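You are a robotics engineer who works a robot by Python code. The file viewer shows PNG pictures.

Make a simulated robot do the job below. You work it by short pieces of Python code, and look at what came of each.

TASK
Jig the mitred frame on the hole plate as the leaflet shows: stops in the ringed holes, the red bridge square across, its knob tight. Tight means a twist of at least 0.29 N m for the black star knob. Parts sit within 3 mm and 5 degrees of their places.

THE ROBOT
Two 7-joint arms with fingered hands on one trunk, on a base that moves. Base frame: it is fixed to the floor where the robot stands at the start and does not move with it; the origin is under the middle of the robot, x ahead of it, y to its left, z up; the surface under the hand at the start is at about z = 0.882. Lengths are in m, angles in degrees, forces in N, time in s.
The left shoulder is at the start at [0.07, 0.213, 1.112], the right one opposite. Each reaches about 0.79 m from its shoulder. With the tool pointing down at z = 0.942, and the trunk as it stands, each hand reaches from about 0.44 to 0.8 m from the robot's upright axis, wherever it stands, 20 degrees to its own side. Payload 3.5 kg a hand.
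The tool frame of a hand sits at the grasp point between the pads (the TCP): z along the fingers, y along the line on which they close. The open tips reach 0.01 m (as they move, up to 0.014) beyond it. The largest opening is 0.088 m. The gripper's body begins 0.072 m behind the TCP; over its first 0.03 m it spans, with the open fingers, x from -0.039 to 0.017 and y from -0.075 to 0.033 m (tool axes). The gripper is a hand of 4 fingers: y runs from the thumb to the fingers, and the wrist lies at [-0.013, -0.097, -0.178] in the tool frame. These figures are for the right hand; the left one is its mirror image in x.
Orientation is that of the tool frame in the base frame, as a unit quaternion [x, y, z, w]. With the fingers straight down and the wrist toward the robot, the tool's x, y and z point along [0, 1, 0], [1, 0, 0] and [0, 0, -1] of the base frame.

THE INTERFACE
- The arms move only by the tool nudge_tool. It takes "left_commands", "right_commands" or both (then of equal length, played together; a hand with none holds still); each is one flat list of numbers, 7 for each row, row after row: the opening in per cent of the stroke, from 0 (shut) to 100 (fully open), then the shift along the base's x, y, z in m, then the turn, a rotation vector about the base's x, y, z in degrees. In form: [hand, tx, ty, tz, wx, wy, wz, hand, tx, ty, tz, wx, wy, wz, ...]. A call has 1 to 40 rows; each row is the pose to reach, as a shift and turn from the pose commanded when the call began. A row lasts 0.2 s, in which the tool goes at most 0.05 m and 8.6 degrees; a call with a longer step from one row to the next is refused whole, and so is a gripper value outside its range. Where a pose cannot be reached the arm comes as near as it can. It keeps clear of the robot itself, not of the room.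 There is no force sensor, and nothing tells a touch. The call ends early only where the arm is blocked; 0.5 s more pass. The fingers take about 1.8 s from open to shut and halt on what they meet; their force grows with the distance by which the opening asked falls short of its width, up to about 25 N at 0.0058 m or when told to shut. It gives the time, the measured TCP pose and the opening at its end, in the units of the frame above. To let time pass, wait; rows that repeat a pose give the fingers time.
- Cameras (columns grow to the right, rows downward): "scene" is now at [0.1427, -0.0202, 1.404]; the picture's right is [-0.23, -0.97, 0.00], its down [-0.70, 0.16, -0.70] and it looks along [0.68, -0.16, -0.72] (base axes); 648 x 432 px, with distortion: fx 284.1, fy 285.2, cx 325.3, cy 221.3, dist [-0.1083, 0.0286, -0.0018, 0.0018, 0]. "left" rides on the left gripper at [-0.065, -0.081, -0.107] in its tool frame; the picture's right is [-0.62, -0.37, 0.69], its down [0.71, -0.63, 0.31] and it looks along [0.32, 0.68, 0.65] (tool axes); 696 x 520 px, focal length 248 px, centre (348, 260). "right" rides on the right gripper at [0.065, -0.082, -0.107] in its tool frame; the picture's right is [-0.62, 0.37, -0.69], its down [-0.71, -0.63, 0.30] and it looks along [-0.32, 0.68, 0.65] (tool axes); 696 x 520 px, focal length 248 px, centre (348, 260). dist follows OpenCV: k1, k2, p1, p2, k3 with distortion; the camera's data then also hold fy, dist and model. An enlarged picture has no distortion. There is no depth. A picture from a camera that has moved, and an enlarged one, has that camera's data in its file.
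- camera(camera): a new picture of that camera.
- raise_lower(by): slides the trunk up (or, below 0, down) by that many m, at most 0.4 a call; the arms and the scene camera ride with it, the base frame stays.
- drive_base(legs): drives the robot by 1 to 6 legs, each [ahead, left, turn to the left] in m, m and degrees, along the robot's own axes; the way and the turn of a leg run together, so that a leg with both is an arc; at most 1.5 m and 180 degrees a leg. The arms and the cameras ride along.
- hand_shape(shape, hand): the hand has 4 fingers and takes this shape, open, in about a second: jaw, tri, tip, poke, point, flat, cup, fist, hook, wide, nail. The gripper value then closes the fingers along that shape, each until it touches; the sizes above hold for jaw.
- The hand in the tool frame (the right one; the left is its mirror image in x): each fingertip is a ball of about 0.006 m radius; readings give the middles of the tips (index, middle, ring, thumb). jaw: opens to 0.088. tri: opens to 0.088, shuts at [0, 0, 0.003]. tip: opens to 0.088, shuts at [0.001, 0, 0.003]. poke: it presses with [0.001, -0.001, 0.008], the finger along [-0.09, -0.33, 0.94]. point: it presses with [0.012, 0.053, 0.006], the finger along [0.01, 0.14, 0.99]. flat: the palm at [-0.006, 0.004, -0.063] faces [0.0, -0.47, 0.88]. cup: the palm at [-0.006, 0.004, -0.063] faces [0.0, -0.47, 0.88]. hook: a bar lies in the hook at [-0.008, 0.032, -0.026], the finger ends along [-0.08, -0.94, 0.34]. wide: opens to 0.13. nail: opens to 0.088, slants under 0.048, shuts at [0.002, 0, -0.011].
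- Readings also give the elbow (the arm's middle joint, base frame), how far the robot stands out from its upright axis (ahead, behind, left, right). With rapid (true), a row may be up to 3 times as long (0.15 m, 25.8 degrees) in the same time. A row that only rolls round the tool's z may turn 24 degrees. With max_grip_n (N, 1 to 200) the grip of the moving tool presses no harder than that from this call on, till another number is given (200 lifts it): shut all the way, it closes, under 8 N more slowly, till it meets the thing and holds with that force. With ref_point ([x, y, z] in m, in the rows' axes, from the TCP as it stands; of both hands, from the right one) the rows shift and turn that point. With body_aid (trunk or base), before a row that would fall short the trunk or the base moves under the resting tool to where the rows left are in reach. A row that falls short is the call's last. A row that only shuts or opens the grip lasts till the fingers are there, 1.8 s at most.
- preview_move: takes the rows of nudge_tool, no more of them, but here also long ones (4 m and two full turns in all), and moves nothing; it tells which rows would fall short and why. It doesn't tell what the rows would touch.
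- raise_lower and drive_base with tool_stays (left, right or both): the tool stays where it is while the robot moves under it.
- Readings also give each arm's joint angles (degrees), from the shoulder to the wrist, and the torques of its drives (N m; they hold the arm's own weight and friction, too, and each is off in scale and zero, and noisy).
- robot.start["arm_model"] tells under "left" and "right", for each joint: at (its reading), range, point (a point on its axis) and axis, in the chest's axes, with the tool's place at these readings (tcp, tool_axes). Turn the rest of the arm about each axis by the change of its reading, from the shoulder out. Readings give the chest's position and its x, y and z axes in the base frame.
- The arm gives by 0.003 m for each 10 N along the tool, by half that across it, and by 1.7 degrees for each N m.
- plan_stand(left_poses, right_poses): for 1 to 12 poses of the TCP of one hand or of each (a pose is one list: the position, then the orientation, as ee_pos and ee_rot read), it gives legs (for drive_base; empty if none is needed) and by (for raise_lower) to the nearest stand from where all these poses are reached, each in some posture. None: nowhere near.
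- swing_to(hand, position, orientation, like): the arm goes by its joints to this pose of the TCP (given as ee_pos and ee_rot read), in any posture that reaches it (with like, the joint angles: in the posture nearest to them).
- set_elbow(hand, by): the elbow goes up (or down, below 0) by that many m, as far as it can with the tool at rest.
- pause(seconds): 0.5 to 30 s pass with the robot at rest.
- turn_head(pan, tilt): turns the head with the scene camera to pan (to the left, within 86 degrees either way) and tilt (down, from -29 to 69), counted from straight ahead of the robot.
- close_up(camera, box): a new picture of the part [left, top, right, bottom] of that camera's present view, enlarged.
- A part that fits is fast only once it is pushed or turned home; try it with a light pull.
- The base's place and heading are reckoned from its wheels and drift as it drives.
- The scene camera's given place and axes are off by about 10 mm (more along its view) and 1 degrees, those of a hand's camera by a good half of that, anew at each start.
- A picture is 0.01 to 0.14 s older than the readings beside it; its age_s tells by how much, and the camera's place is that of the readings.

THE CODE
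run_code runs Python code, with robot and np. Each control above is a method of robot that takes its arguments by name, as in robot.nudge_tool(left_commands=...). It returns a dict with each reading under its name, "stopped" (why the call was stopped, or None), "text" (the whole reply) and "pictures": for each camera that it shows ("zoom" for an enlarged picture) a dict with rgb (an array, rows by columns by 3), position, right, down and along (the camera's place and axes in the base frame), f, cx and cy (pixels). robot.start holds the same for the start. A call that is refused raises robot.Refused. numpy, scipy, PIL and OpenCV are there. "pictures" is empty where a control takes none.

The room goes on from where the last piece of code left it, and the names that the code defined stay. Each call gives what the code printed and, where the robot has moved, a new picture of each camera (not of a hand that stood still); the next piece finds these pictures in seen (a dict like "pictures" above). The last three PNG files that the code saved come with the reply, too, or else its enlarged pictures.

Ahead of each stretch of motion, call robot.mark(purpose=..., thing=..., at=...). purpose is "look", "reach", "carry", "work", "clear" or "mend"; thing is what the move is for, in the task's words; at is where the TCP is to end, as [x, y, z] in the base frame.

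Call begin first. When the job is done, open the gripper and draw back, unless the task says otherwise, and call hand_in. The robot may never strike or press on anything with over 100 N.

Request:
begin()

```text
The code runs in /workdir/runs/start0.
time: 0.0
left_ee_pos: [0.4726, 0.2284, 1.1812]
left_ee_rot: [0.707, 0.707, -0.001, -0.001]
left_opening: 0.0876
left_shape: jaw
left_fingertips: [[-0.0049, 0.0491, 0.0019], [0.0096, 0.05, 0.0021], [0.0226, 0.0506, 0.0009], [-0.0011, -0.0497, 0.0005]]
left_joint angles: [166.9, 35.9, 47.1, 102.7, 66.5, -26.8, -29.6]
left_joint torques: [8.55, -3.66, 4.18, -4.78, -0.46, 0.36, -0.11]
left_elbow: [0.1454, 0.3714, 1.351]
right_ee_pos: [0.5519, -0.1324, 1.1526]
right_ee_rot: [0.707, 0.707, 0.0, -0.001]
right_opening: 0.0877
right_shape: jaw
right_fingertips: [[0.0054, 0.0487, 0.0019], [-0.0092, 0.0504, 0.003], [-0.0222, 0.0501, -0.0002], [-0.0002, -0.0494, 0.0012]]
right_joint angles: [153.1, 17.0, 47.3, 88.1, 56.2, -25.9, -20.6]
right_joint torques: [11.54, 0.43, 4.03, -5.4, -0.22, 0.43, -0.22]
right_elbow: [0.2185, -0.2814, 1.3575]
trunk travel left (down, up): [-0.675, 0.165]
robot x, y, heading: [0.0016, -0.0004, 0.2]
stands out: [0.616, 0.265, 0.447, 0.353]
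chest position: [0.0032, 0.0005, 1.1123]
chest axes: [[1.0, 0.0, -0.0027], [0.0, 1.0, -0.0005], [0.0027, 0.0005, 1.0]]
head pan, tilt: [-13.2, 45.6]
at 0 s; pictures: scene, right, left
```

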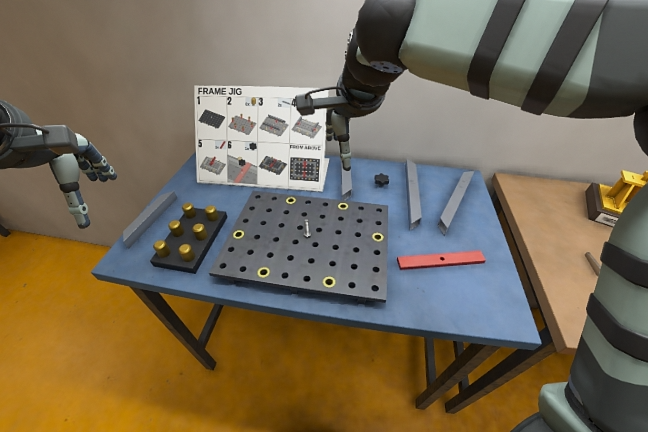

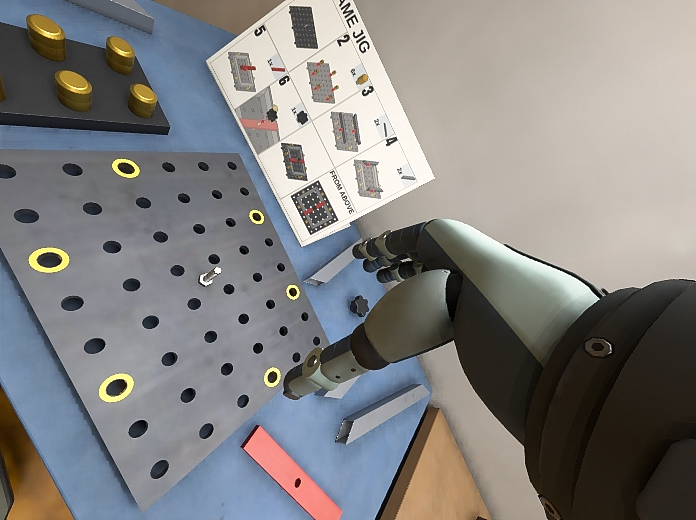

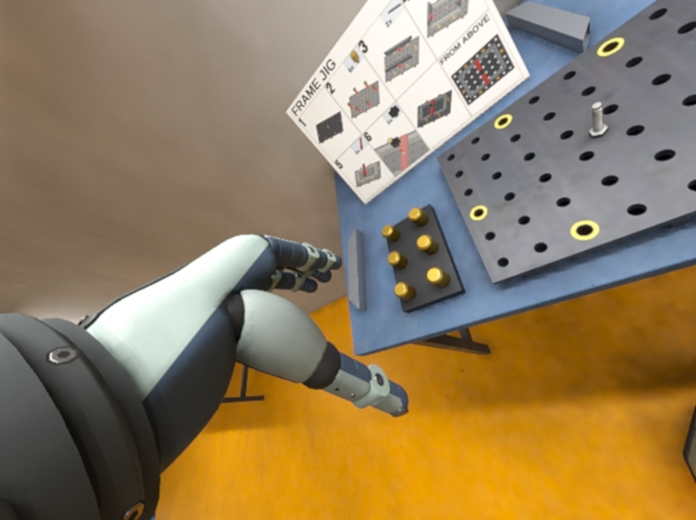

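```python
from PIL import Image
import cv2, json
print(robot.start.keys())
print({k:(v if k!='rgb' else v.shape) for k,v in robot.start['pictures']['scene'].items()})
print(robot.start['arm_model'])
r=robot.close_up(camera='scene',box=[185,80,335,195])
z=r['pictures']['zoom']; print(z['rgb'].shape)
Image.fromarray(z['rgb']).save('a.png')
r=robot.close_up(camera='right',box=[200,0,440,250])
z=r['pictures']['zoom']; print(z['rgb'].shape)
Image.fromarray(z['rgb']).save('b.png')
```

```text
dict_keys(['stopped', 'text', 'time', 'left_ee_pos', 'left_ee_rot', 'left_opening', 'left_shape', 'left_fingertips', 'left_joint angles', 'left_joint torques', 'left_elbow', 'right_ee_pos', 'right_ee_rot', 'right_opening', 'right_shape', 'right_fingertips', 'right_joint angles', 'right_joint torques', 'right_elbow', 'trunk travel left (down, up)', 'robot x, y, heading', 'stands out', 'chest position', 'chest axes', 'head pan, tilt', 'pictures', 'arm_model'])
{'position': array([ 0.1427, -0.0202,  1.404 ]), 'right': array([-0.2285, -0.9735,  0.0011]), 'down': array([-0.6974,  0.1629, -0.6979]), 'along': array([ 0.6792, -0.1602, -0.7162]), 'f': 284.1, 'cx': 325.3, 'cy': 221.3, 'fy': 285.2, 'dist': array([-0.1083,  0.0286, -0.0018,  0.0018,  0.    ]), 'model': 'radial', 'age_s': 0.113, 'rgb': (432, 648, 3)}
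{'left': {'at': [166.92, 35.9, 47.11, 102.72, 66.51, -26.84, -29.65], 'range': [[-66.0, 170.0], [-23.0, 147.0], [-147.0, 147.0], [2.0, 144.0], [-84.0, 84.0], [-115.0, 115.0], [-172.0, 172.0]], 'point': [[0.067, 0.1449, 0.0004], [0.067, 0.2124, 0.0004], [0.0831, 0.2643, 0.0704], [0.1425, 0.3682, 0.2412], [0.3078, 0.224, 0.2842], [0.3694, 0.2402, 0.25], [0.4027, 0.2402, 0.2062]], 'axis': [[0.0, -1.0, -0.0005], [-0.9746, -0.0001, 0.2238], [-0.1812, -0.5861, -0.7897], [0.6248, 0.5515, -0.5527], [0.344, 0.441, 0.829], [0.3938, -0.8692, 0.299], [-0.6052, -0.0004, 0.7961]], 'slides': [False, False, False, False, False, False, False], 'tcp': [0.467, 0.2277, 0.0726], 'tool_axes': [[-0.0001, 1.0, 0.0004], [1.0, 0.0001, 0.0043], [0.0043, 0.0004, -1.0]]}, 'right': {'at': [153.08, 17.01, 47.29, 88.07, 56.15, -25.86, -20.57], 'range': [[-66.0, 170.0], [-23.0, 147.0], [-147.0, 147.0], [2.0, 144.0], [-84.0, 84.0], [-115.0, 115.0], [-172.0, 172.0]], 'point': [[0.067, -0.1459, 0.0003], [0.067, -0.2134, 0.0002], [0.1052, -0.2393, 0.0758], [0.2144, -0.2795, 0.2489], [0.385, -0.1352, 0.255], [0.4479, -0.1463, 0.221], [0.4812, -0.1462, 0.1772]], 'axis': [[0.0, -1.0, -0.0005], [0.8928, 0.0002, -0.4504], [0.4307, -0.2929, 0.8536], [-0.5667, 0.6484, 0.5084], [-0.4067, 0.3165, -0.857], [-0.2794, -0.9362, -0.2131], [0.6053, 0.0005, -0.796]], 'slides': [False, False, False, False, False, False, False], 'tcp': [0.5455, -0.1336, 0.0436], 'tool_axes': [[-0.0002, 1.0, 0.0005], [1.0, 0.0002, 0.0044], [0.0044, 0.0005, -1.0]]}}
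(436, 648, 3)
(520, 696, 3)
at 0 s; pictures: a.png, b.png
```

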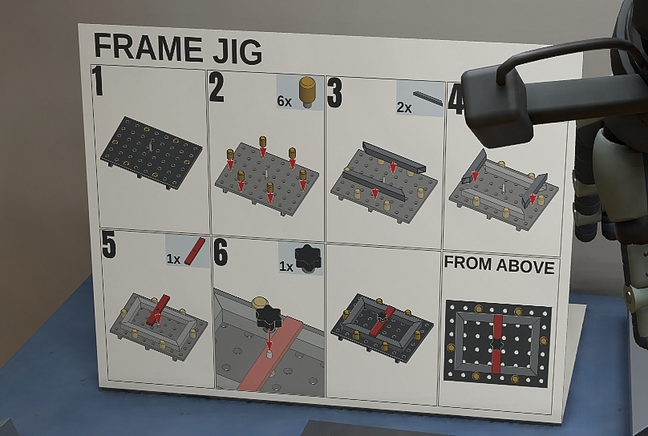

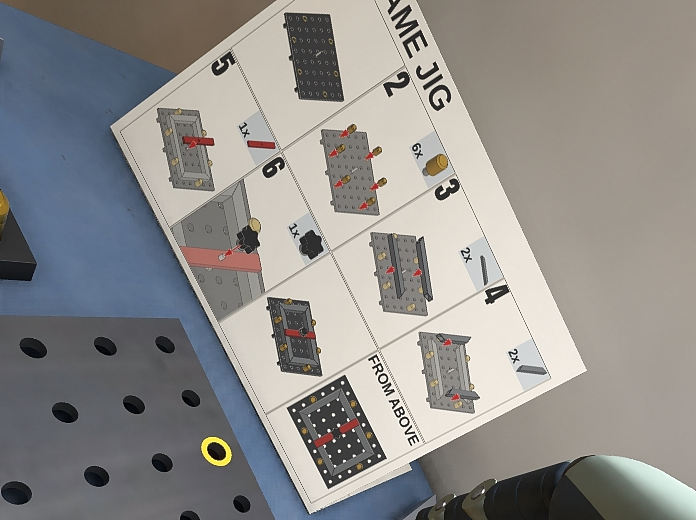

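```python
def zoom(cam,box,name=None):
    r=robot.close_up(camera=cam,box=box)
    z=r['pictures']['zoom']
    if name: Image.fromarray(z['rgb']).save(name)
    return z
zoom('scene',[280,140,332,185],'a.png')
zoom('scene',[225,92,295,142],'b.png')
zoom('scene',[195,135,270,187],'c.png')
```

```text
at 0 s; pictures: a.png, b.png, c.png
```

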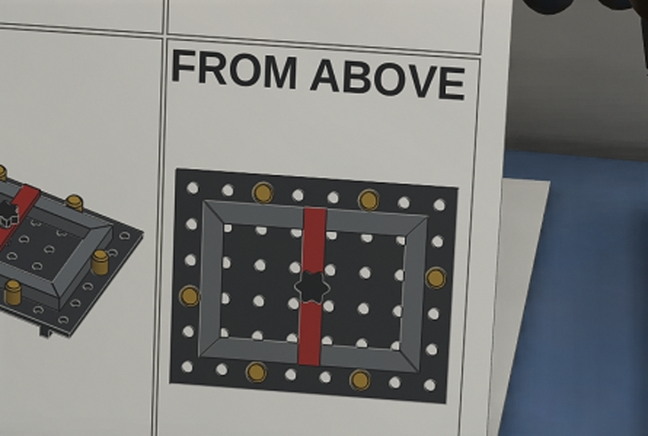

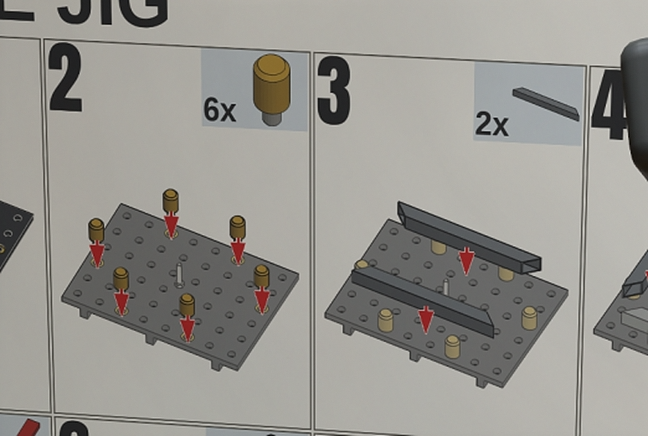

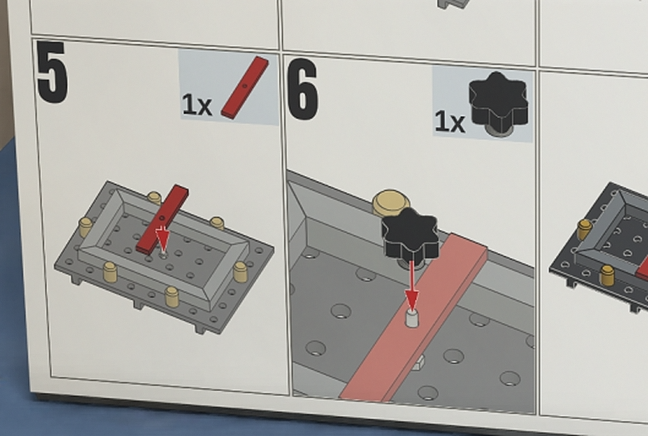

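```python
zoom('right',[275,170,355,245],'a.png')
zoom('right',[320,100,420,210],'b.png')
zoom('left',[440,20,530,115],'c.png')
```

```text
at 0 s; pictures: a.png, b.png, c.png
```

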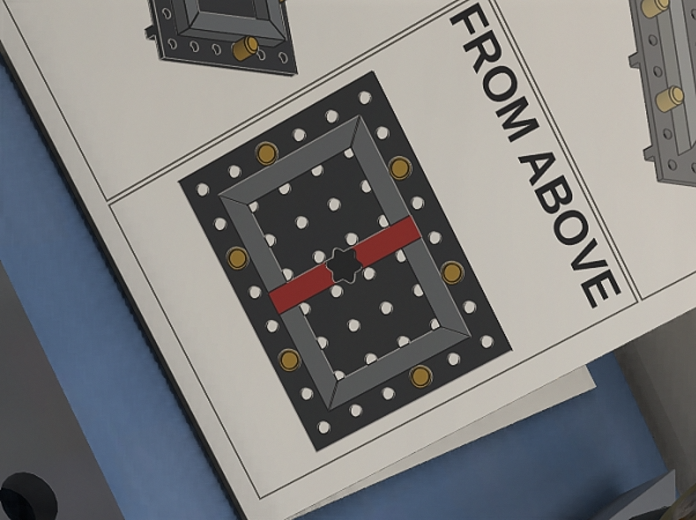

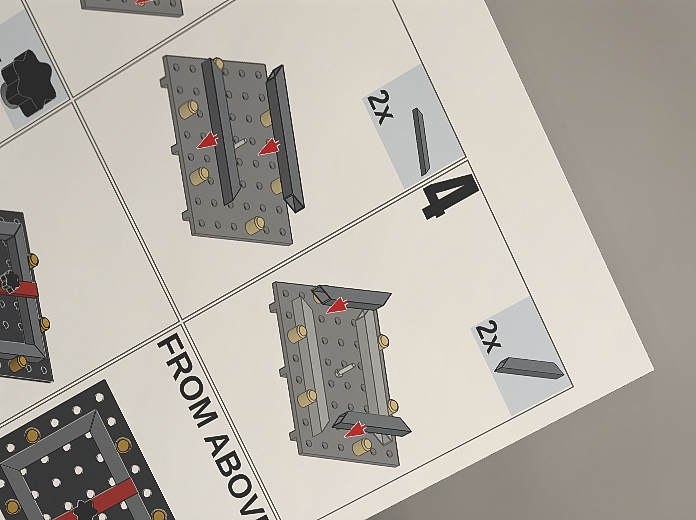

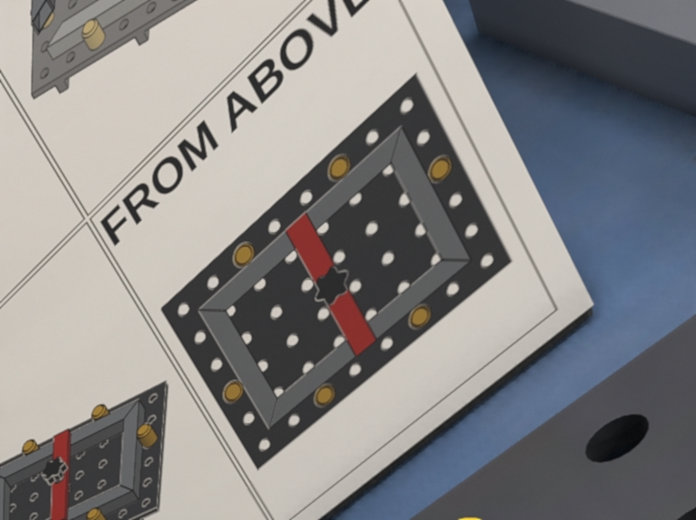

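```python
zoom('scene',[110,180,260,290],'a.png')
zoom('scene',[330,145,500,275],'b.png')
zoom('scene',[200,180,400,315],'c.png')
```

```text
at 0 s; pictures: a.png, b.png, c.png
```

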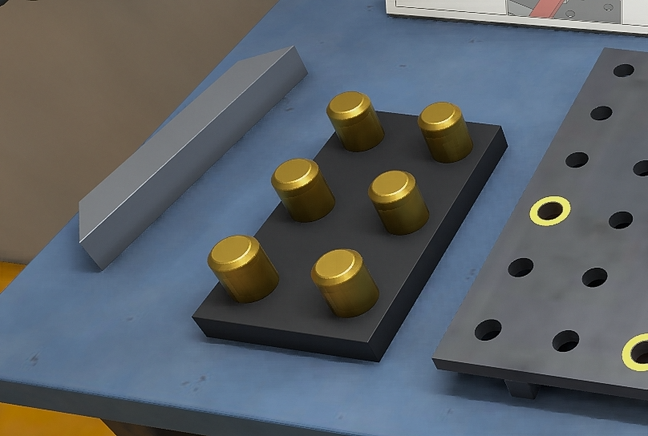

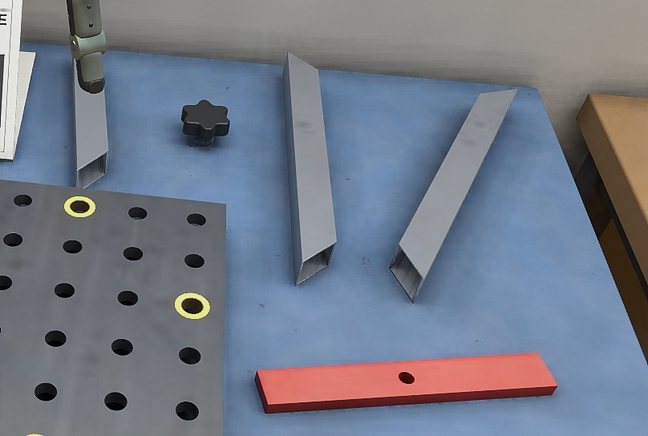

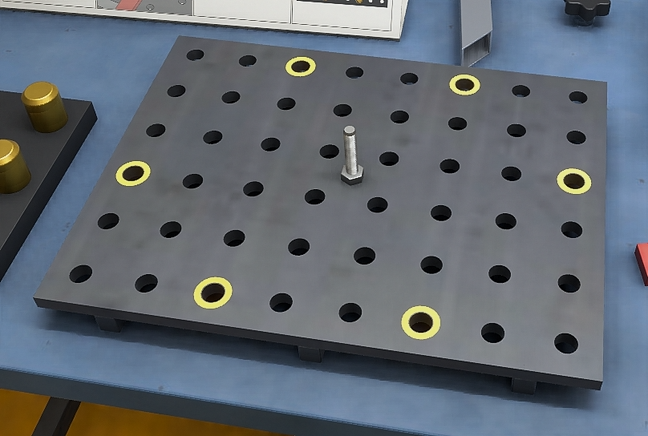

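```python
from scipy.spatial.transform import Rotation as Rot
from scipy.optimize import least_squares
np.set_printoptions(precision=4,suppress=True,linewidth=160)
def meta(p): return {k:v for k,v in p.items() if k!='rgb'}
def camR(p): return np.array([p['right'],p['down'],p['along']],float)
def ray(p,uv):
    uv=np.array(uv,float).reshape(-1,2)
    fy=p.get('fy',p['f'])
    if p.get('dist') is not None:
        K=np.array([[p['f'],0,p['cx']],[0,fy,p['cy']],[0,0,1]])
        n=cv2.undistortPointsIter(uv.reshape(-1,1,2),K,np.array(p['dist'],float),None,None,(3,100,1e-9)).reshape(-1,2)
    else: n=np.c_[(uv[:,0]-p['cx'])/p['f'],(uv[:,1]-p['cy'])/fy]
    d=np.c_[n,np.ones(len(n))]@camR(p)
    return d/np.linalg.norm(d,axis=1,keepdims=True)
def onz(p,uv,z):
    d=ray(p,uv); o=np.array(p['position'])
    return o+d*((z-o[2])/d[:,2])[:,None]
def proj(p,X):
    X=np.array(X,float).reshape(-1,3)
    c=(X-np.array(p['position']))@camR(p).T
    x=c[:,0]/c[:,2]; y=c[:,1]/c[:,2]
    if p.get('dist') is not None:
        k1,k2,p1,p2,k3=p['dist']; r2=x*x+y*y; s=1+k1*r2+k2*r2*r2+k3*r2**3
        x,y=x*s+2*p1*x*y+p2*(r2+2*x*x),y*s+p1*(r2+2*y*y)+2*p2*x*y
    return np.c_[p['f']*x+p['cx'],p.get('fy',p['f'])*y+p['cy']]
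zs=zoom('scene',[200,180,400,315],'a.png'); print(meta(zs))
zr=zoom('right',[0,140,340,520],'b.png'); print(meta(zr))
zl=zoom('left',[430,0,696,290],'c.png'); print(meta(zl))
for c in ['left','right']: print(meta(robot.start['pictures'][c]))
```

```text
{'position': array([ 0.1427, -0.0202,  1.404 ]), 'right': array([-0.2285, -0.9735,  0.0011]), 'down': array([-0.6974,  0.1629, -0.6979]), 'along': array([ 0.6792, -0.1602, -0.7162]), 'f': 892.0, 'cx': 408.8, 'cy': 131.9, 'age_s': 0.113}
{'position': array([ 0.4712, -0.0688,  1.2606]), 'right': array([ 0.3691, -0.6196,  0.6927]), 'down': array([-0.6292, -0.7152, -0.3045]), 'along': array([ 0.684 , -0.3235, -0.6538]), 'f': 339.1, 'cx': 476.2, 'cy': 164.2, 'age_s': 0.099}
{'position': array([0.3922, 0.1632, 1.2889]), 'right': array([-0.3684, -0.6217, -0.6913]), 'down': array([-0.6322,  0.7126, -0.3041]), 'along': array([ 0.6817,  0.325 , -0.6555]), 'f': 444.4, 'cx': 72.0, 'cy': 466.2, 'age_s': 0.097}
{'position': array([0.3922, 0.1632, 1.2889]), 'right': array([-0.3684, -0.6217, -0.6913]), 'down': array([-0.6322,  0.7126, -0.3041]), 'along': array([ 0.6817,  0.325 , -0.6555]), 'f': 247.8, 'cx': 348.0, 'cy': 260.0, 'age_s': 0.097}
{'position': array([ 0.4712, -0.0688,  1.2606]), 'right': array([ 0.3691, -0.6196,  0.6927]), 'down': array([-0.6292, -0.7152, -0.3045]), 'along': array([ 0.684 , -0.3235, -0.6538]), 'f': 247.8, 'cx': 348.0, 'cy': 260.0, 'age_s': 0.099}
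at 0 s; pictures: a.png, b.png, c.png
```

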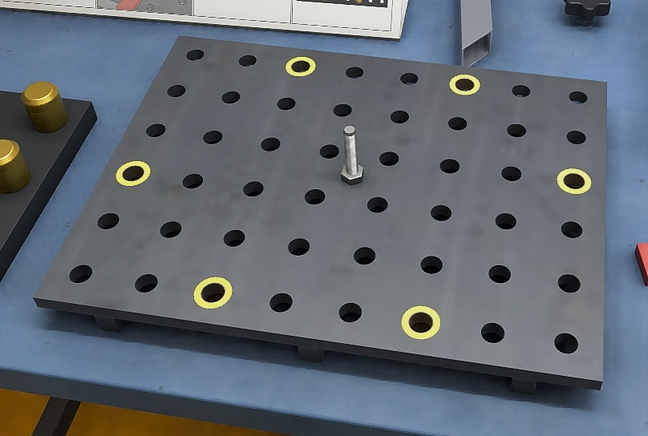

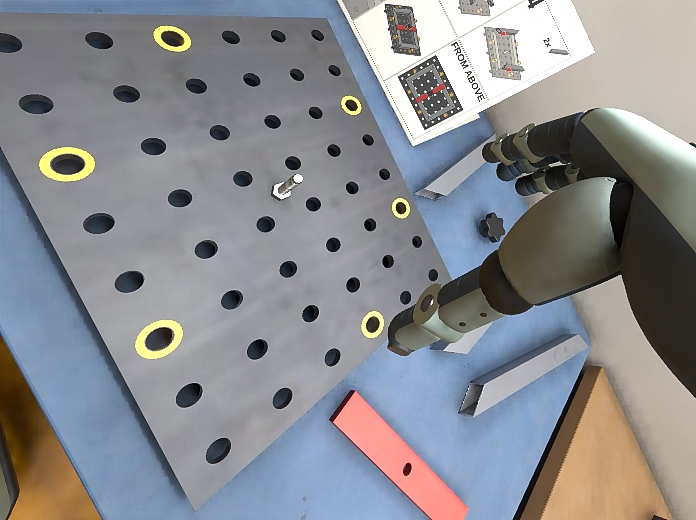

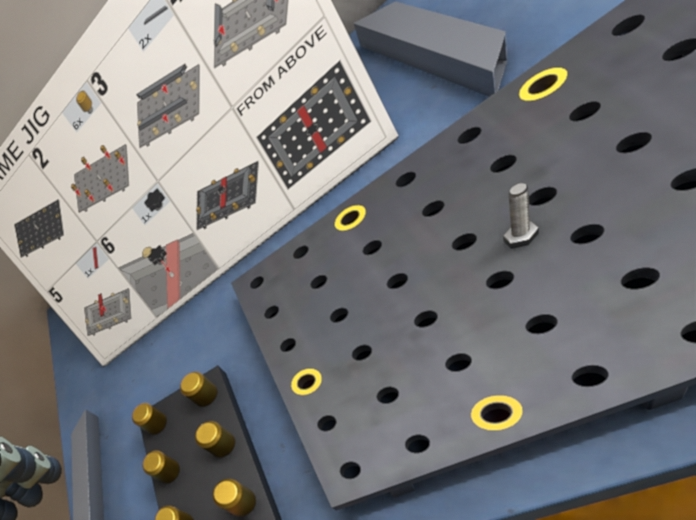

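```python
from scipy.ndimage import map_coordinates, gaussian_filter
RING=[(2,0),(5,0),(0,2),(7,3),(2,5),(5,5)]
def Hm(H,P):
    P=np.array(P,float).reshape(-1,2); q=np.c_[P,np.ones(len(P))]@H.T; return q[:,:2]/q[:,2:]
def refine_hole(g,H,ij,r0=0.125,ring=False):
    # radial edge search in grid coordinates; dark -> bright outward
    c=np.array(ij,float)
    for it in range(3):
        ang=np.linspace(0,2*np.pi,40,endpoint=False); rr=np.linspace(0.06,0.19,53)
        pts=[];st=[]
        P=c+np.stack([np.outer(np.cos(ang),rr),np.outer(np.sin(ang),rr)],-1)
        uv=Hm(H,P.reshape(-1,2))
        if uv[:,0].min()<1 or uv[:,1].min()<1 or uv[:,0].max()>g.shape[1]-2 or uv[:,1].max()>g.shape[0]-2: return None
        v=map_coordinates(g,[uv[:,1],uv[:,0]],order=1).reshape(40,-1)
        d=gaussian_filter(v,(0,1.5),order=(0,1),mode='nearest')
        k=d[:,1:-1].argmax(1)+1; a=np.arange(40)
        den=d[a,k-1]-2*d[a,k]+d[a,k+1]; off=np.clip(0.5*(d[a,k-1]-d[a,k+1])/np.where(abs(den)>1e-9,den,1e-9),-1,1)
        rad=rr[k]+off*(rr[1]-rr[0]); st=d[a,k]
        Q=c+np.c_[np.cos(ang),np.sin(ang)]*rad[:,None]
        s=least_squares(lambda x:np.linalg.norm(Q-x[:2],axis=1)-x[2],[*c,r0],loss='soft_l1',f_scale=0.004)
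        c=s.x[:2]
    res=np.median(abs(s.fun))
    return Hm(H,c)[0],s.x[2],res,np.median(st),np.linalg.norm(c-ij)
def holes(p,H,skip=(),show=None):
    g=p['rgb'].astype(float).mean(2); out={}
    for rep in range(2):
        out={}
        for i in range(8):
            for j in range(6):
                if (i,j) in skip: continue
                q=refine_hole(g,H,(i,j))
                if q is None: continue
                if q[2]<0.006 and q[3]>0.6 and q[4]<0.1 and 0.09<q[1]<0.16: out[(i,j)]=q
        if len(out)>=8:
            H2,_=cv2.findHomography(np.array(list(out),float),np.array([v[0] for v in out.values()]),0)
            if H2 is not None: H=H2
    if show:
        im=p['rgb'].copy()
        for v in out.values(): cv2.circle(im,tuple(int(round(x)) for x in v[0]),2,(255,0,0),-1)
        Image.fromarray(im).save(show)
    return out,H
def H0(d): return cv2.findHomography(np.array(list(d),float),np.array(list(d.values()),float),0)[0]
hs,Hs=holes(zs,H0({(2,0):(213,292),(5,0):(421,322),(0,2):(133,173),(7,3):(574,181),(2,5):(300,66),(5,5):(464,84)}),show='a.png')
hr,Hr=holes(zr,H0({(2,0):(67,164),(5,0):(159,339),(0,2):(172,39),(7,3):(372,324),(2,5):(351,105),(5,5):(401,208)}),show='b.png')
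hl,Hl=holes(zl,H0({(2,0):(497,412),(0,2):(306,381),(2,5):(350,217),(5,5):(543,84),(0,0):(350,470)}),show='c.png')
for h,H,p in [(hs,Hs,zs),(hr,Hr,zr),(hl,Hl,zl)]:
    print(len(h),np.median([v[1] for v in h.values()]),np.std(Hm(H,list(h))-np.array([v[0] for v in h.values()])))
    ij=np.array(list(h),float); obj=np.c_[(ij-[3.5,2.5])*0.05,np.zeros(len(ij))]
    K=np.array([[p['f'],0,p['cx']],[0,p['f'],p['cy']],[0,0,1]])
    ok,rv,tv=cv2.solvePnP(obj,np.array([v[0] for v in h.values()]),K,None)
    Rw=camR(p).T@cv2.Rodrigues(rv)[0]; tw=p['position']+camR(p).T@tv.ravel()
    e=cv2.projectPoints(obj,rv,tv,K,None)[0].reshape(-1,2)-np.array([v[0] for v in h.values()])
    print(tw,Rot.from_matrix(Rw).as_euler('ZYX',degrees=True),e.std())
```

```text
31 0.15915628831896167 0.06025997342939549
[ 0.6132 -0.0847  0.8671] [-112.6976   -0.2063   -0.799 ] 0.06158426216798704
28 0.15849499867706798 0.040772930993499656
[ 0.6197 -0.0768  0.878 ] [-112.5377    0.5902    0.293 ] 0.05907713203201121
31 0.15100100196035113 0.058476844834084746
[ 0.6115 -0.0677  0.8757] [-112.0601   -0.0828   -0.1553] 0.06013429899096738
at 0 s; pictures: a.png, b.png, c.png
```

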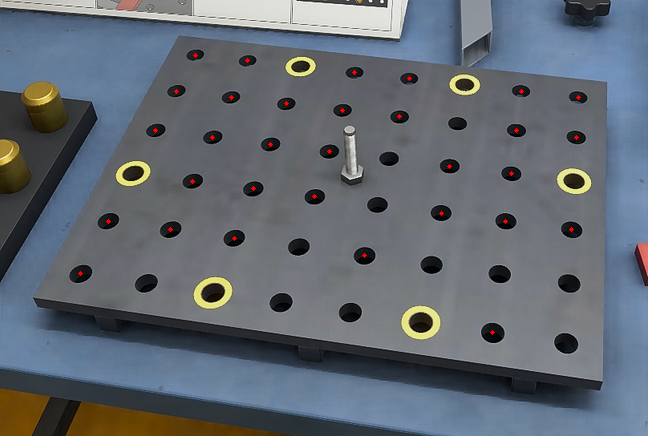

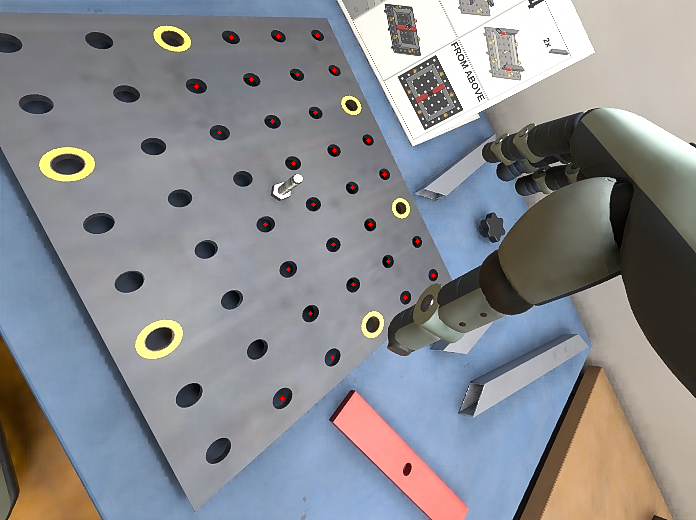

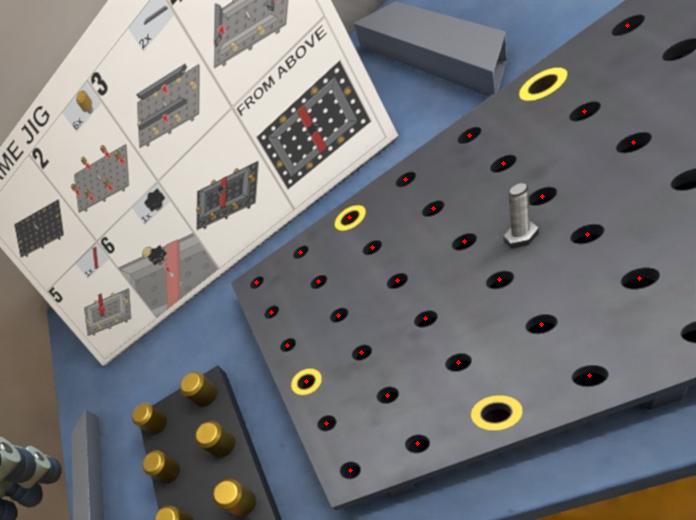

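```python
def refine_hole(g,H,ij,r0=0.16):
    c=np.array(ij,float)
    for it in range(3):
        ang=np.linspace(0,2*np.pi,40,endpoint=False); rr=np.linspace(0.09,0.225,55)
        P=c+np.stack([np.outer(np.cos(ang),rr),np.outer(np.sin(ang),rr)],-1)
        uv=Hm(H,P.reshape(-1,2))
        if uv[:,0].min()<1 or uv[:,1].min()<1 or uv[:,0].max()>g.shape[1]-2 or uv[:,1].max()>g.shape[0]-2: return None
        v=map_coordinates(g,[uv[:,1],uv[:,0]],order=1).reshape(40,-1)
        d=gaussian_filter(v,(0,1.5),order=(0,1),mode='nearest')
        k=d[:,1:-1].argmax(1)+1; a=np.arange(40)
        den=d[a,k-1]-2*d[a,k]+d[a,k+1]; off=np.clip(0.5*(d[a,k-1]-d[a,k+1])/np.where(abs(den)>1e-9,den,1e-9),-1,1)
        rad=rr[k]+off*(rr[1]-rr[0]); st=d[a,k]
        Q=c+np.c_[np.cos(ang),np.sin(ang)]*rad[:,None]
        s=least_squares(lambda x:np.linalg.norm(Q-x[:2],axis=1)-x[2],[*c,r0],loss='soft_l1',f_scale=0.004)
        c=s.x[:2]
    return Hm(H,c)[0],s.x[2],np.percentile(abs(s.fun),75),np.median(st),np.linalg.norm(c-ij)
def holes(p,H,skip=(),show=None,tol=0.1):
    g=p['rgb'].astype(float).mean(2); out={}
    for rep in range(2):
        out={}
        for i in range(8):
            for j in range(6):
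                if (i,j) in skip: continue
                q=refine_hole(g,H,(i,j))
                if q is None: continue
                if q[2]<0.011 and q[3]>0.6 and q[4]<tol and 0.135<q[1]<0.18: out[(i,j)]=q
        if len(out)>=8:
            H2,_=cv2.findHomography(np.array(list(out),float),np.array([v[0] for v in out.values()]),0)
            if H2 is not None: H=H2
    if show:
        im=p['rgb'].copy()
        for v in out.values(): cv2.circle(im,tuple(int(round(x)) for x in v[0]),2,(255,0,0),-1)
        Image.fromarray(im).save(show)
    return out,H
PITCH=0.05
def pnp(p,h):
    ij=np.array(list(h),float); obj=np.c_[(ij-[3.5,2.5])*PITCH,np.zeros(len(ij))]
    K=np.array([[p['f'],0,p['cx']],[0,p['f'],p['cy']],[0,0,1]]); uv=np.array([v[0] for v in h.values()])
    ok,rv,tv=cv2.solvePnP(obj,uv,K,None)
    e=cv2.projectPoints(obj,rv,tv,K,None)[0].reshape(-1,2)-uv
    Rc=cv2.Rodrigues(rv)[0]
    return dict(position=-Rc.T@tv.ravel(),right=Rc[0],down=Rc[1],along=Rc[2]),e.std()
hs,Hs=holes(zs,Hs);hr,Hr=holes(zr,Hr);hl,Hl=holes(zl,Hl)
PP={}
for n,p,h in [('scene',zs,hs),('right',zr,hr),('left',zl,hl)]:
    PP[n],e=pnp(p,h); print(n,len(h),e,PP[n])
def inpl(p,pose): q=dict(p); q.update(pose); return q
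def zp(cam,box,name=None,grid=False):
    z=zoom(cam,box,name); return inpl(z,PP[cam])
def tri(obs):
    A=np.zeros((3,3));b=np.zeros(3);L=[]
    for p,uv in obs:
        d=ray(p,uv)[0];M=np.eye(3)-np.outer(d,d);A+=M;b+=M@p['position'];L.append((M,p['position']))
    X=np.linalg.solve(A,b); return X,max(np.linalg.norm(M@(X-o)) for M,o in L)
s1=zp('scene',[140,195,240,280],'a.png')
l1=zp('left',[370,195,480,320],'b.png')
r1=zp('right',[0,0,190,145],'c.png')
```

```text
scene 48 0.06226605480123317 {'position': array([ 0.1239, -0.4665,  0.5299]), 'right': array([ 0.9863,  0.1648, -0.    ]), 'down': array([ 0.1164, -0.6964, -0.7082]), 'along': array([-0.1167,  0.6985, -0.706 ])}
right 47 0.0867822381784145 {'position': array([ 0.0454, -0.1379,  0.384 ]), 'right': array([0.4236, 0.5825, 0.6938]), 'down': array([ 0.9048, -0.3089, -0.2931]), 'along': array([ 0.0436,  0.7518, -0.6579])}
left 33 0.06261743192618112 {'position': array([-0.1309, -0.291 ,  0.4126]), 'right': array([ 0.7134, -0.1061, -0.6927]), 'down': array([-0.4235, -0.8528, -0.3056]), 'along': array([-0.5583,  0.5114, -0.6533])}
at 0 s; pictures: a.png, b.png, c.png
```

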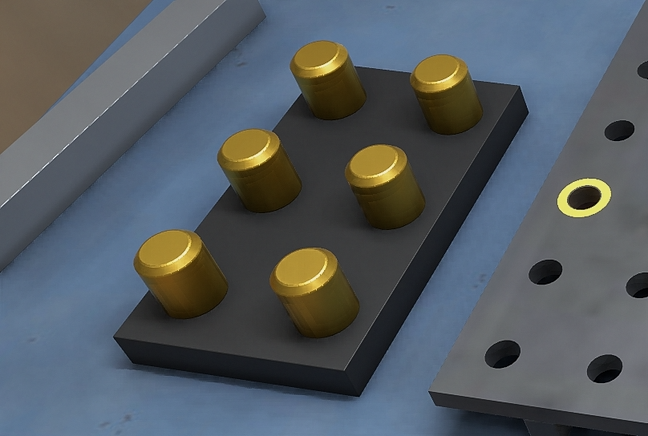

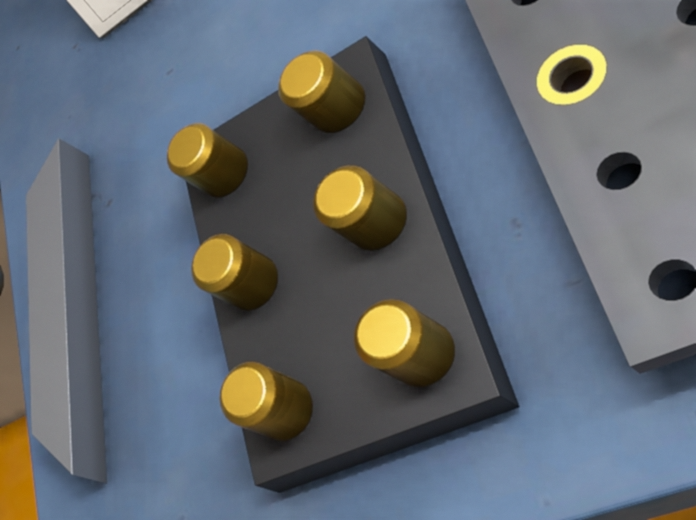

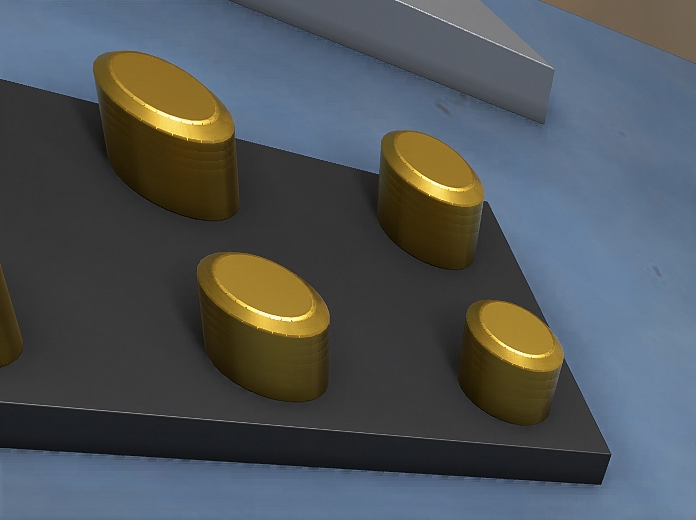

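```python
S={'a0':[(s1,(305,265)),(l1,(384,330))],
   'a1':[(s1,(376,161)),(l1,(341,193)),(r1,(263,287))],
   'a2':[(s1,(438,70)),(l1,(303,75)),(r1,(517,329))],
   'b0':[(s1,(168,248)),(l1,(244,391))],
   'b1':[(s1,(247,145)),(l1,(215,260)),(r1,(164,87))],
   'b2':[(s1,(319,55)),(l1,(187,147)),(r1,(432,159))]}
for k,o in S.items(): print(k,tri(o))
print('rack far right top',tri([(s1,(520,86)),(l1,(366,37)),(r1,(610,453))]))
print('rack far right bot',tri([(s1,(528,112)),(l1,(385,55)),(r1,(601,484))]))
print('rack near right top',tri([(s1,(346,371)),(l1,(500,396))]))
print('rack near right bot',tri([(s1,(360,396)),(l1,(519,406))]))
print('rack near left top',tri([(s1,(114,336)),(l1,(254,484))]))
print('bar far tip top',tri([(r1,(554,68)),(l1,(60,140))]))
print('bar far tip bot',tri([(r1,(545,124)),(l1,(89,156))]))
s2=zp('scene',[330,150,430,240],'a.png')
r2=zp('right',[290,235,400,330],'b.png')
l2=zp('left',[490,0,630,70],'c.png')
```

```text
a0 (array([-0.2738, -0.1092,  0.025 ]), np.float64(0.0007554005731319594))
a1 (array([-0.2734, -0.0406,  0.0259]), np.float64(0.0005461193025614575))
a2 (array([-0.274 ,  0.0297,  0.0251]), np.float64(0.0008037721471450632))
b0 (array([-0.3438, -0.1096,  0.0246]), np.float64(0.0004307162562013102))
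b1 (array([-0.343 , -0.0407,  0.0261]), np.float64(0.0009561032474917813))
b2 (array([-0.3431,  0.0288,  0.0262]), np.float64(0.0009214458244865012))
rack far right top (array([-0.2504,  0.0599, -0.0114]), np.float64(0.0007504743800175632))
rack far right bot (array([-0.2507,  0.0604, -0.0329]), np.float64(0.0006669225862737837))
rack near right top (array([-0.2499, -0.1395, -0.0117]), np.float64(0.0004581561891820777))
rack near right bot (array([-0.2499, -0.1394, -0.032 ]), np.float64(0.0001884183536609318))
rack near left top (array([-0.3695, -0.1391, -0.011 ]), np.float64(0.00011529708252426771))
bar far tip top (array([-0.4482,  0.1142, -0.0042]), np.float64(0.0013987187228789992))
bar far tip bot (array([-0.4485,  0.1153, -0.0337]), np.float64(0.0009490269324264383))
at 0 s; pictures: a.png, b.png, c.png
```

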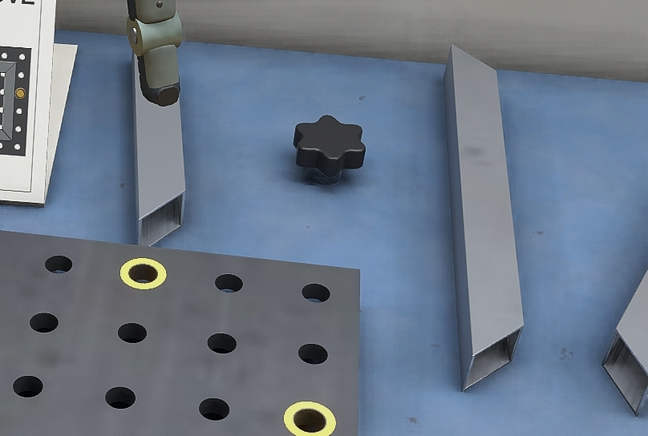

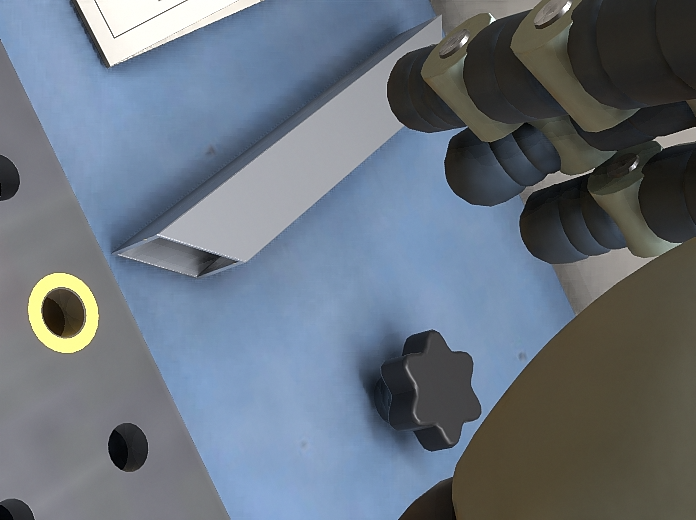

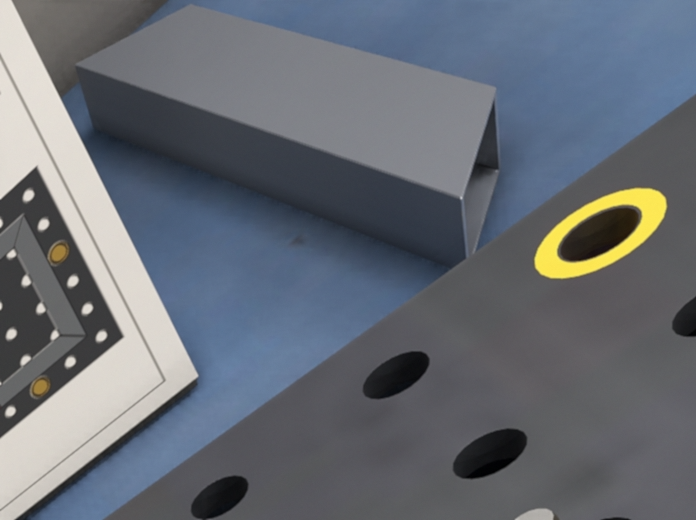

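```python
print('barC near tip top',tri([(s2,(141,219)),(r2,(159,235)),(l2,(461,195))]))
print('barC near in top',tri([(s2,(186,191)),(r2,(246,262)),(l2,(496,87))]))
print('barC near in bot',tri([(s2,(183,225)),(r2,(198,277)),(l2,(498,169))]))
print('barC far tip top',tri([(r2,(441,15)),(l2,(76,65))]))
print('barC far in',onz(l2,(190,4),-0.002))
print('knob top',tri([(s2,(329,137)),(r2,(444,387))]))
s3=zp('scene',[385,150,500,280],'a.png')
r3=zp('right',[230,370,440,520],'b.png')
s4=zp('scene',[285,205,335,250],'c.png')
```

```text
barC near tip top (array([ 0.0677,  0.1793, -0.0042]), np.float64(0.00018207752711153695))
barC near in top (array([ 0.0924,  0.212 , -0.0044]), np.float64(0.0003984344910342129))
barC near in bot (array([ 0.0918,  0.2122, -0.0333]), np.float64(0.0005206388537713771))
barC far tip top (array([ 0.0366,  0.3945, -0.0047]), np.float64(0.0004073684806261384))
barC far in [[ 0.0688  0.3656 -0.002 ]]
knob top (array([ 0.1795,  0.2784, -0.    ]), np.float64(0.0006671440462968407))
at 0 s; pictures: a.png, b.png, c.png
```

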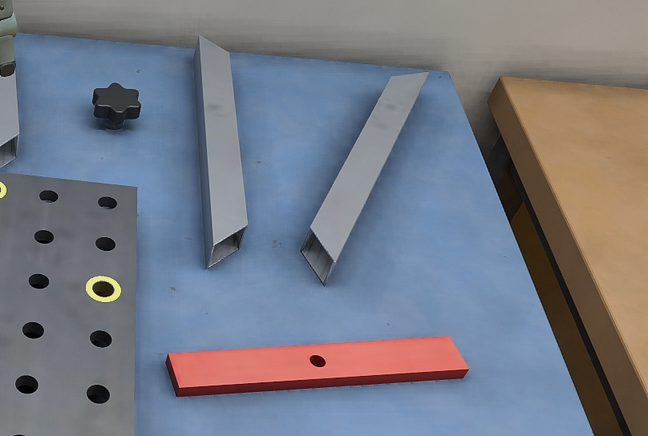

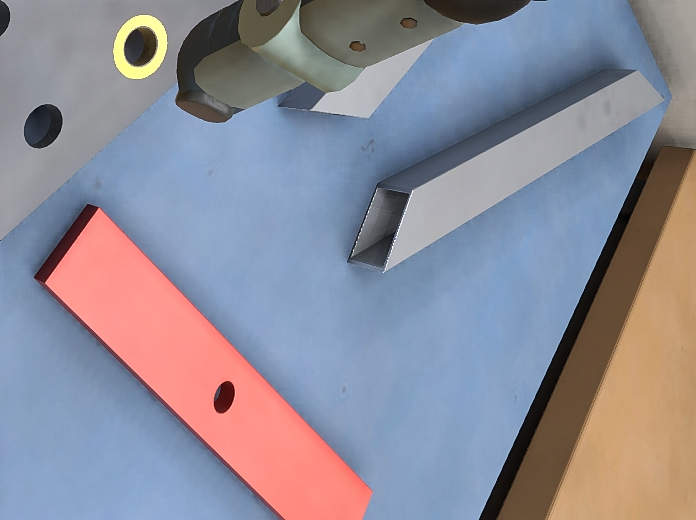

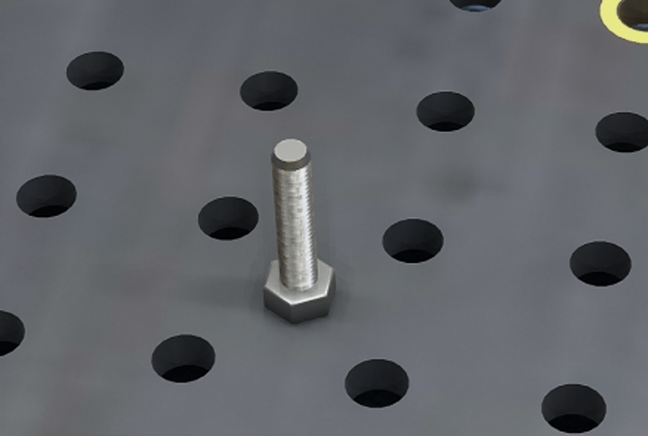

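```python
print('barE near in top',tri([(s3,(311,227)),(r3,(411,191))]))
print('barE near in bot',tri([(s3,(301,250)),(r3,(377,184))]))
print('barE near tip top',tri([(s3,(335,261)),(r3,(384,272))]))
print('barE near tip bot',tri([(s3,(324,286)),(r3,(348,262))]))
print('barE far tip top',tri([(s3,(428,71)),(r3,(665,99))]))
print('barE far in top',tri([(s3,(390,77)),(r3,(639,70))]))
print('barD',onz(s3,[(213,244),(247,225),(199,35),(230,53)],-0.004))
print('bridge',tri([(s3,(167,353)),(r3,(100,208))]),tri([(s3,(179,388)),(r3,(45,284))]),tri([(s3,(451,336)),(r3,(372,492))]),tri([(s3,(317,361)),(r3,(224,397))]))
print('bridge',onz(s3,[(167,353),(179,388),(451,336),(468,370),(317,361)],-0.021))
r4=zp('right',[190,255,235,295]); l4=zp('left',[575,95,620,145])
Image.fromarray(np.hstack([r4['rgb'],l4['rgb']])).save('b.png')
def topview(p,z,box,res=0.001):
    u=np.arange(box[0],box[1],res); v=np.arange(box[3],box[2],-res)
    U,V=np.meshgrid(u,v); uv=proj(p,np.c_[U.ravel(),V.ravel(),np.full(U.size,z)]).astype(np.float32).reshape(*U.shape,2)
    return cv2.remap(p['rgb'],uv[...,0],uv[...,1],cv2.INTER_CUBIC)
sall=zp('scene',[85,80,555,355])
Image.fromarray(topview(sall,-0.004,[-0.6,0.6,-0.25,0.5])).save('a.png')
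print('table',onz(inpl(robot.start['pictures']['scene'],PP['scene']),[(92,272),(541,343),(480,172),(196,154)],-0.033))
print('leaflet',onz(inpl(robot.start['pictures']['scene'],PP['scene']),[(197,183),(322,191)],-0.03))
```

```text
barE near in top (array([ 0.3437,  0.1254, -0.0028]), np.float64(0.000175695179361215))
barE near in bot (array([ 0.343 ,  0.1252, -0.0302]), np.float64(0.00031553833538103086))
barE near tip top (array([ 0.3576,  0.0871, -0.0013]), np.float64(0.00022507557395975387))
barE near tip bot (array([ 0.3578,  0.087 , -0.0308]), np.float64(0.00046866994107067024))
barE far tip top (array([ 0.4867,  0.3758, -0.0008]), np.float64(0.0004239249691897154))
barE far in top (array([ 0.4475,  0.3591, -0.0003]), np.float64(0.0011331748019158788))
barD [[ 0.2627  0.0931 -0.004 ]
 [ 0.2919  0.1207 -0.004 ]
 [ 0.2631  0.4095 -0.004 ]
 [ 0.2935  0.3802 -0.004 ]]
bridge (array([ 0.2276, -0.0142, -0.0192]), np.float64(0.0007578627709423589)) (array([ 0.2358, -0.0448, -0.0202]), np.float64(0.0005384661631923943)) (array([ 0.4427,  0.0393, -0.0212]), np.float64(0.0001693761306860123)) (array([ 0.338 , -0.0031, -0.0198]), np.float64(0.00039474485555577465))
bridge [[ 0.2273 -0.0133 -0.021 ]
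 [ 0.2355 -0.0446 -0.021 ]
 [ 0.4428  0.0394 -0.021 ]
 [ 0.4478  0.0074 -0.021 ]
 [ 0.3381 -0.0025 -0.021 ]]
table [[-0.524  -0.1878 -0.033 ]
 [ 0.5283 -0.1876 -0.033 ]
 [ 0.528   0.4214 -0.033 ]
 [-0.5163  0.3658 -0.033 ]]
leaflet [[-0.4187  0.1936 -0.03  ]
 [-0.0009  0.2176 -0.03  ]]
at 0 s; pictures: b.png, a.png
```

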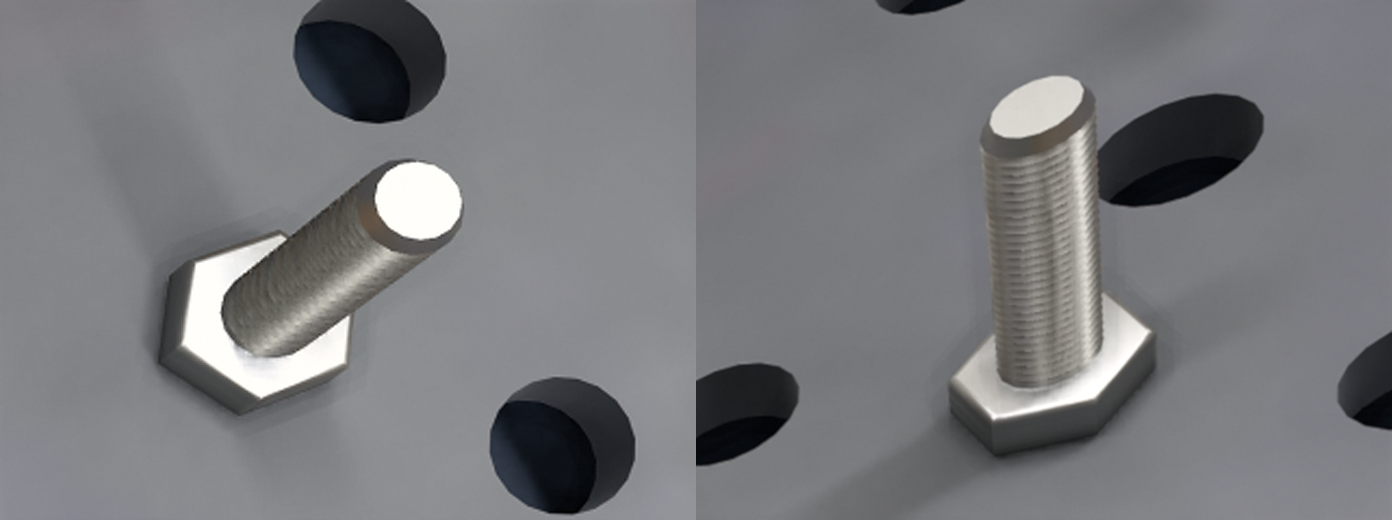

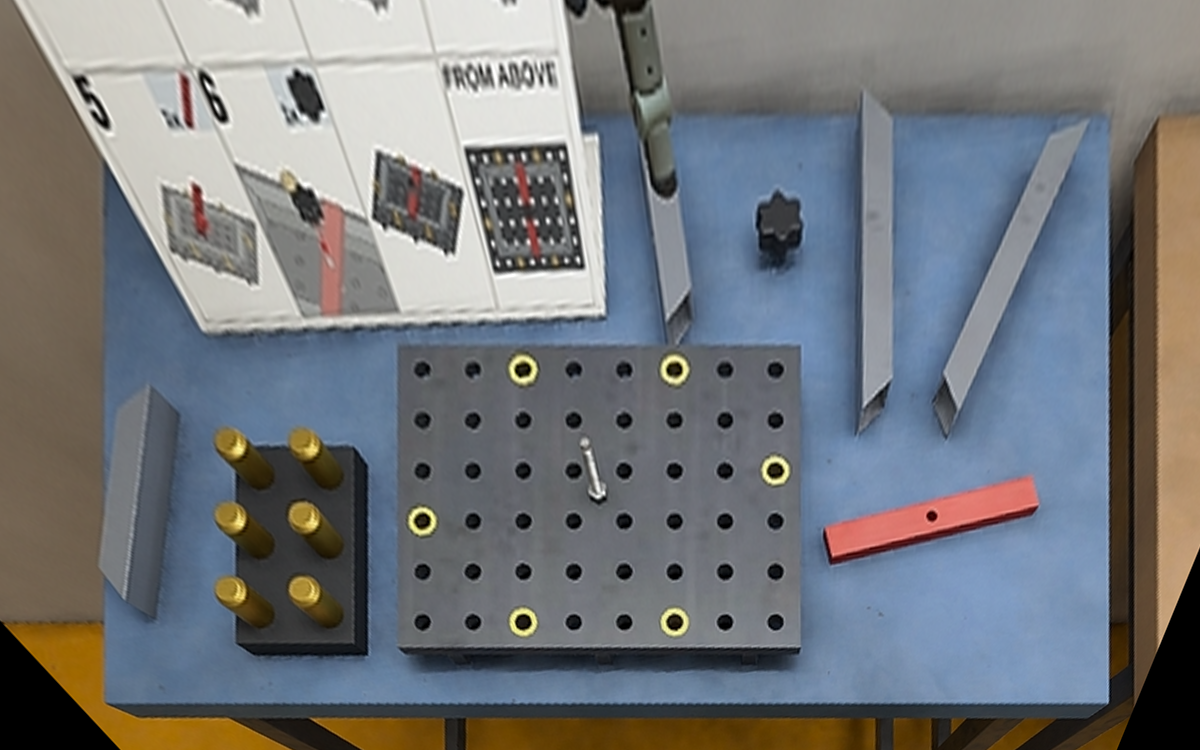

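```python
print('stud top',tri([(s4,(291,150)),(r4,(418,201)),(l4,(1037-696,106))]))
zb=zoom('left',[400,250,696,520],'a.png')
zc=zoom('right',[0,330,200,520],'b.png')
zd=zoom('scene',[100,250,648,432],'c.png')
```

```text
stud top (array([0.0004, 0.0006, 0.0528]), np.float64(0.00022665245659912966))
at 0 s; pictures: a.png, b.png, c.png
```

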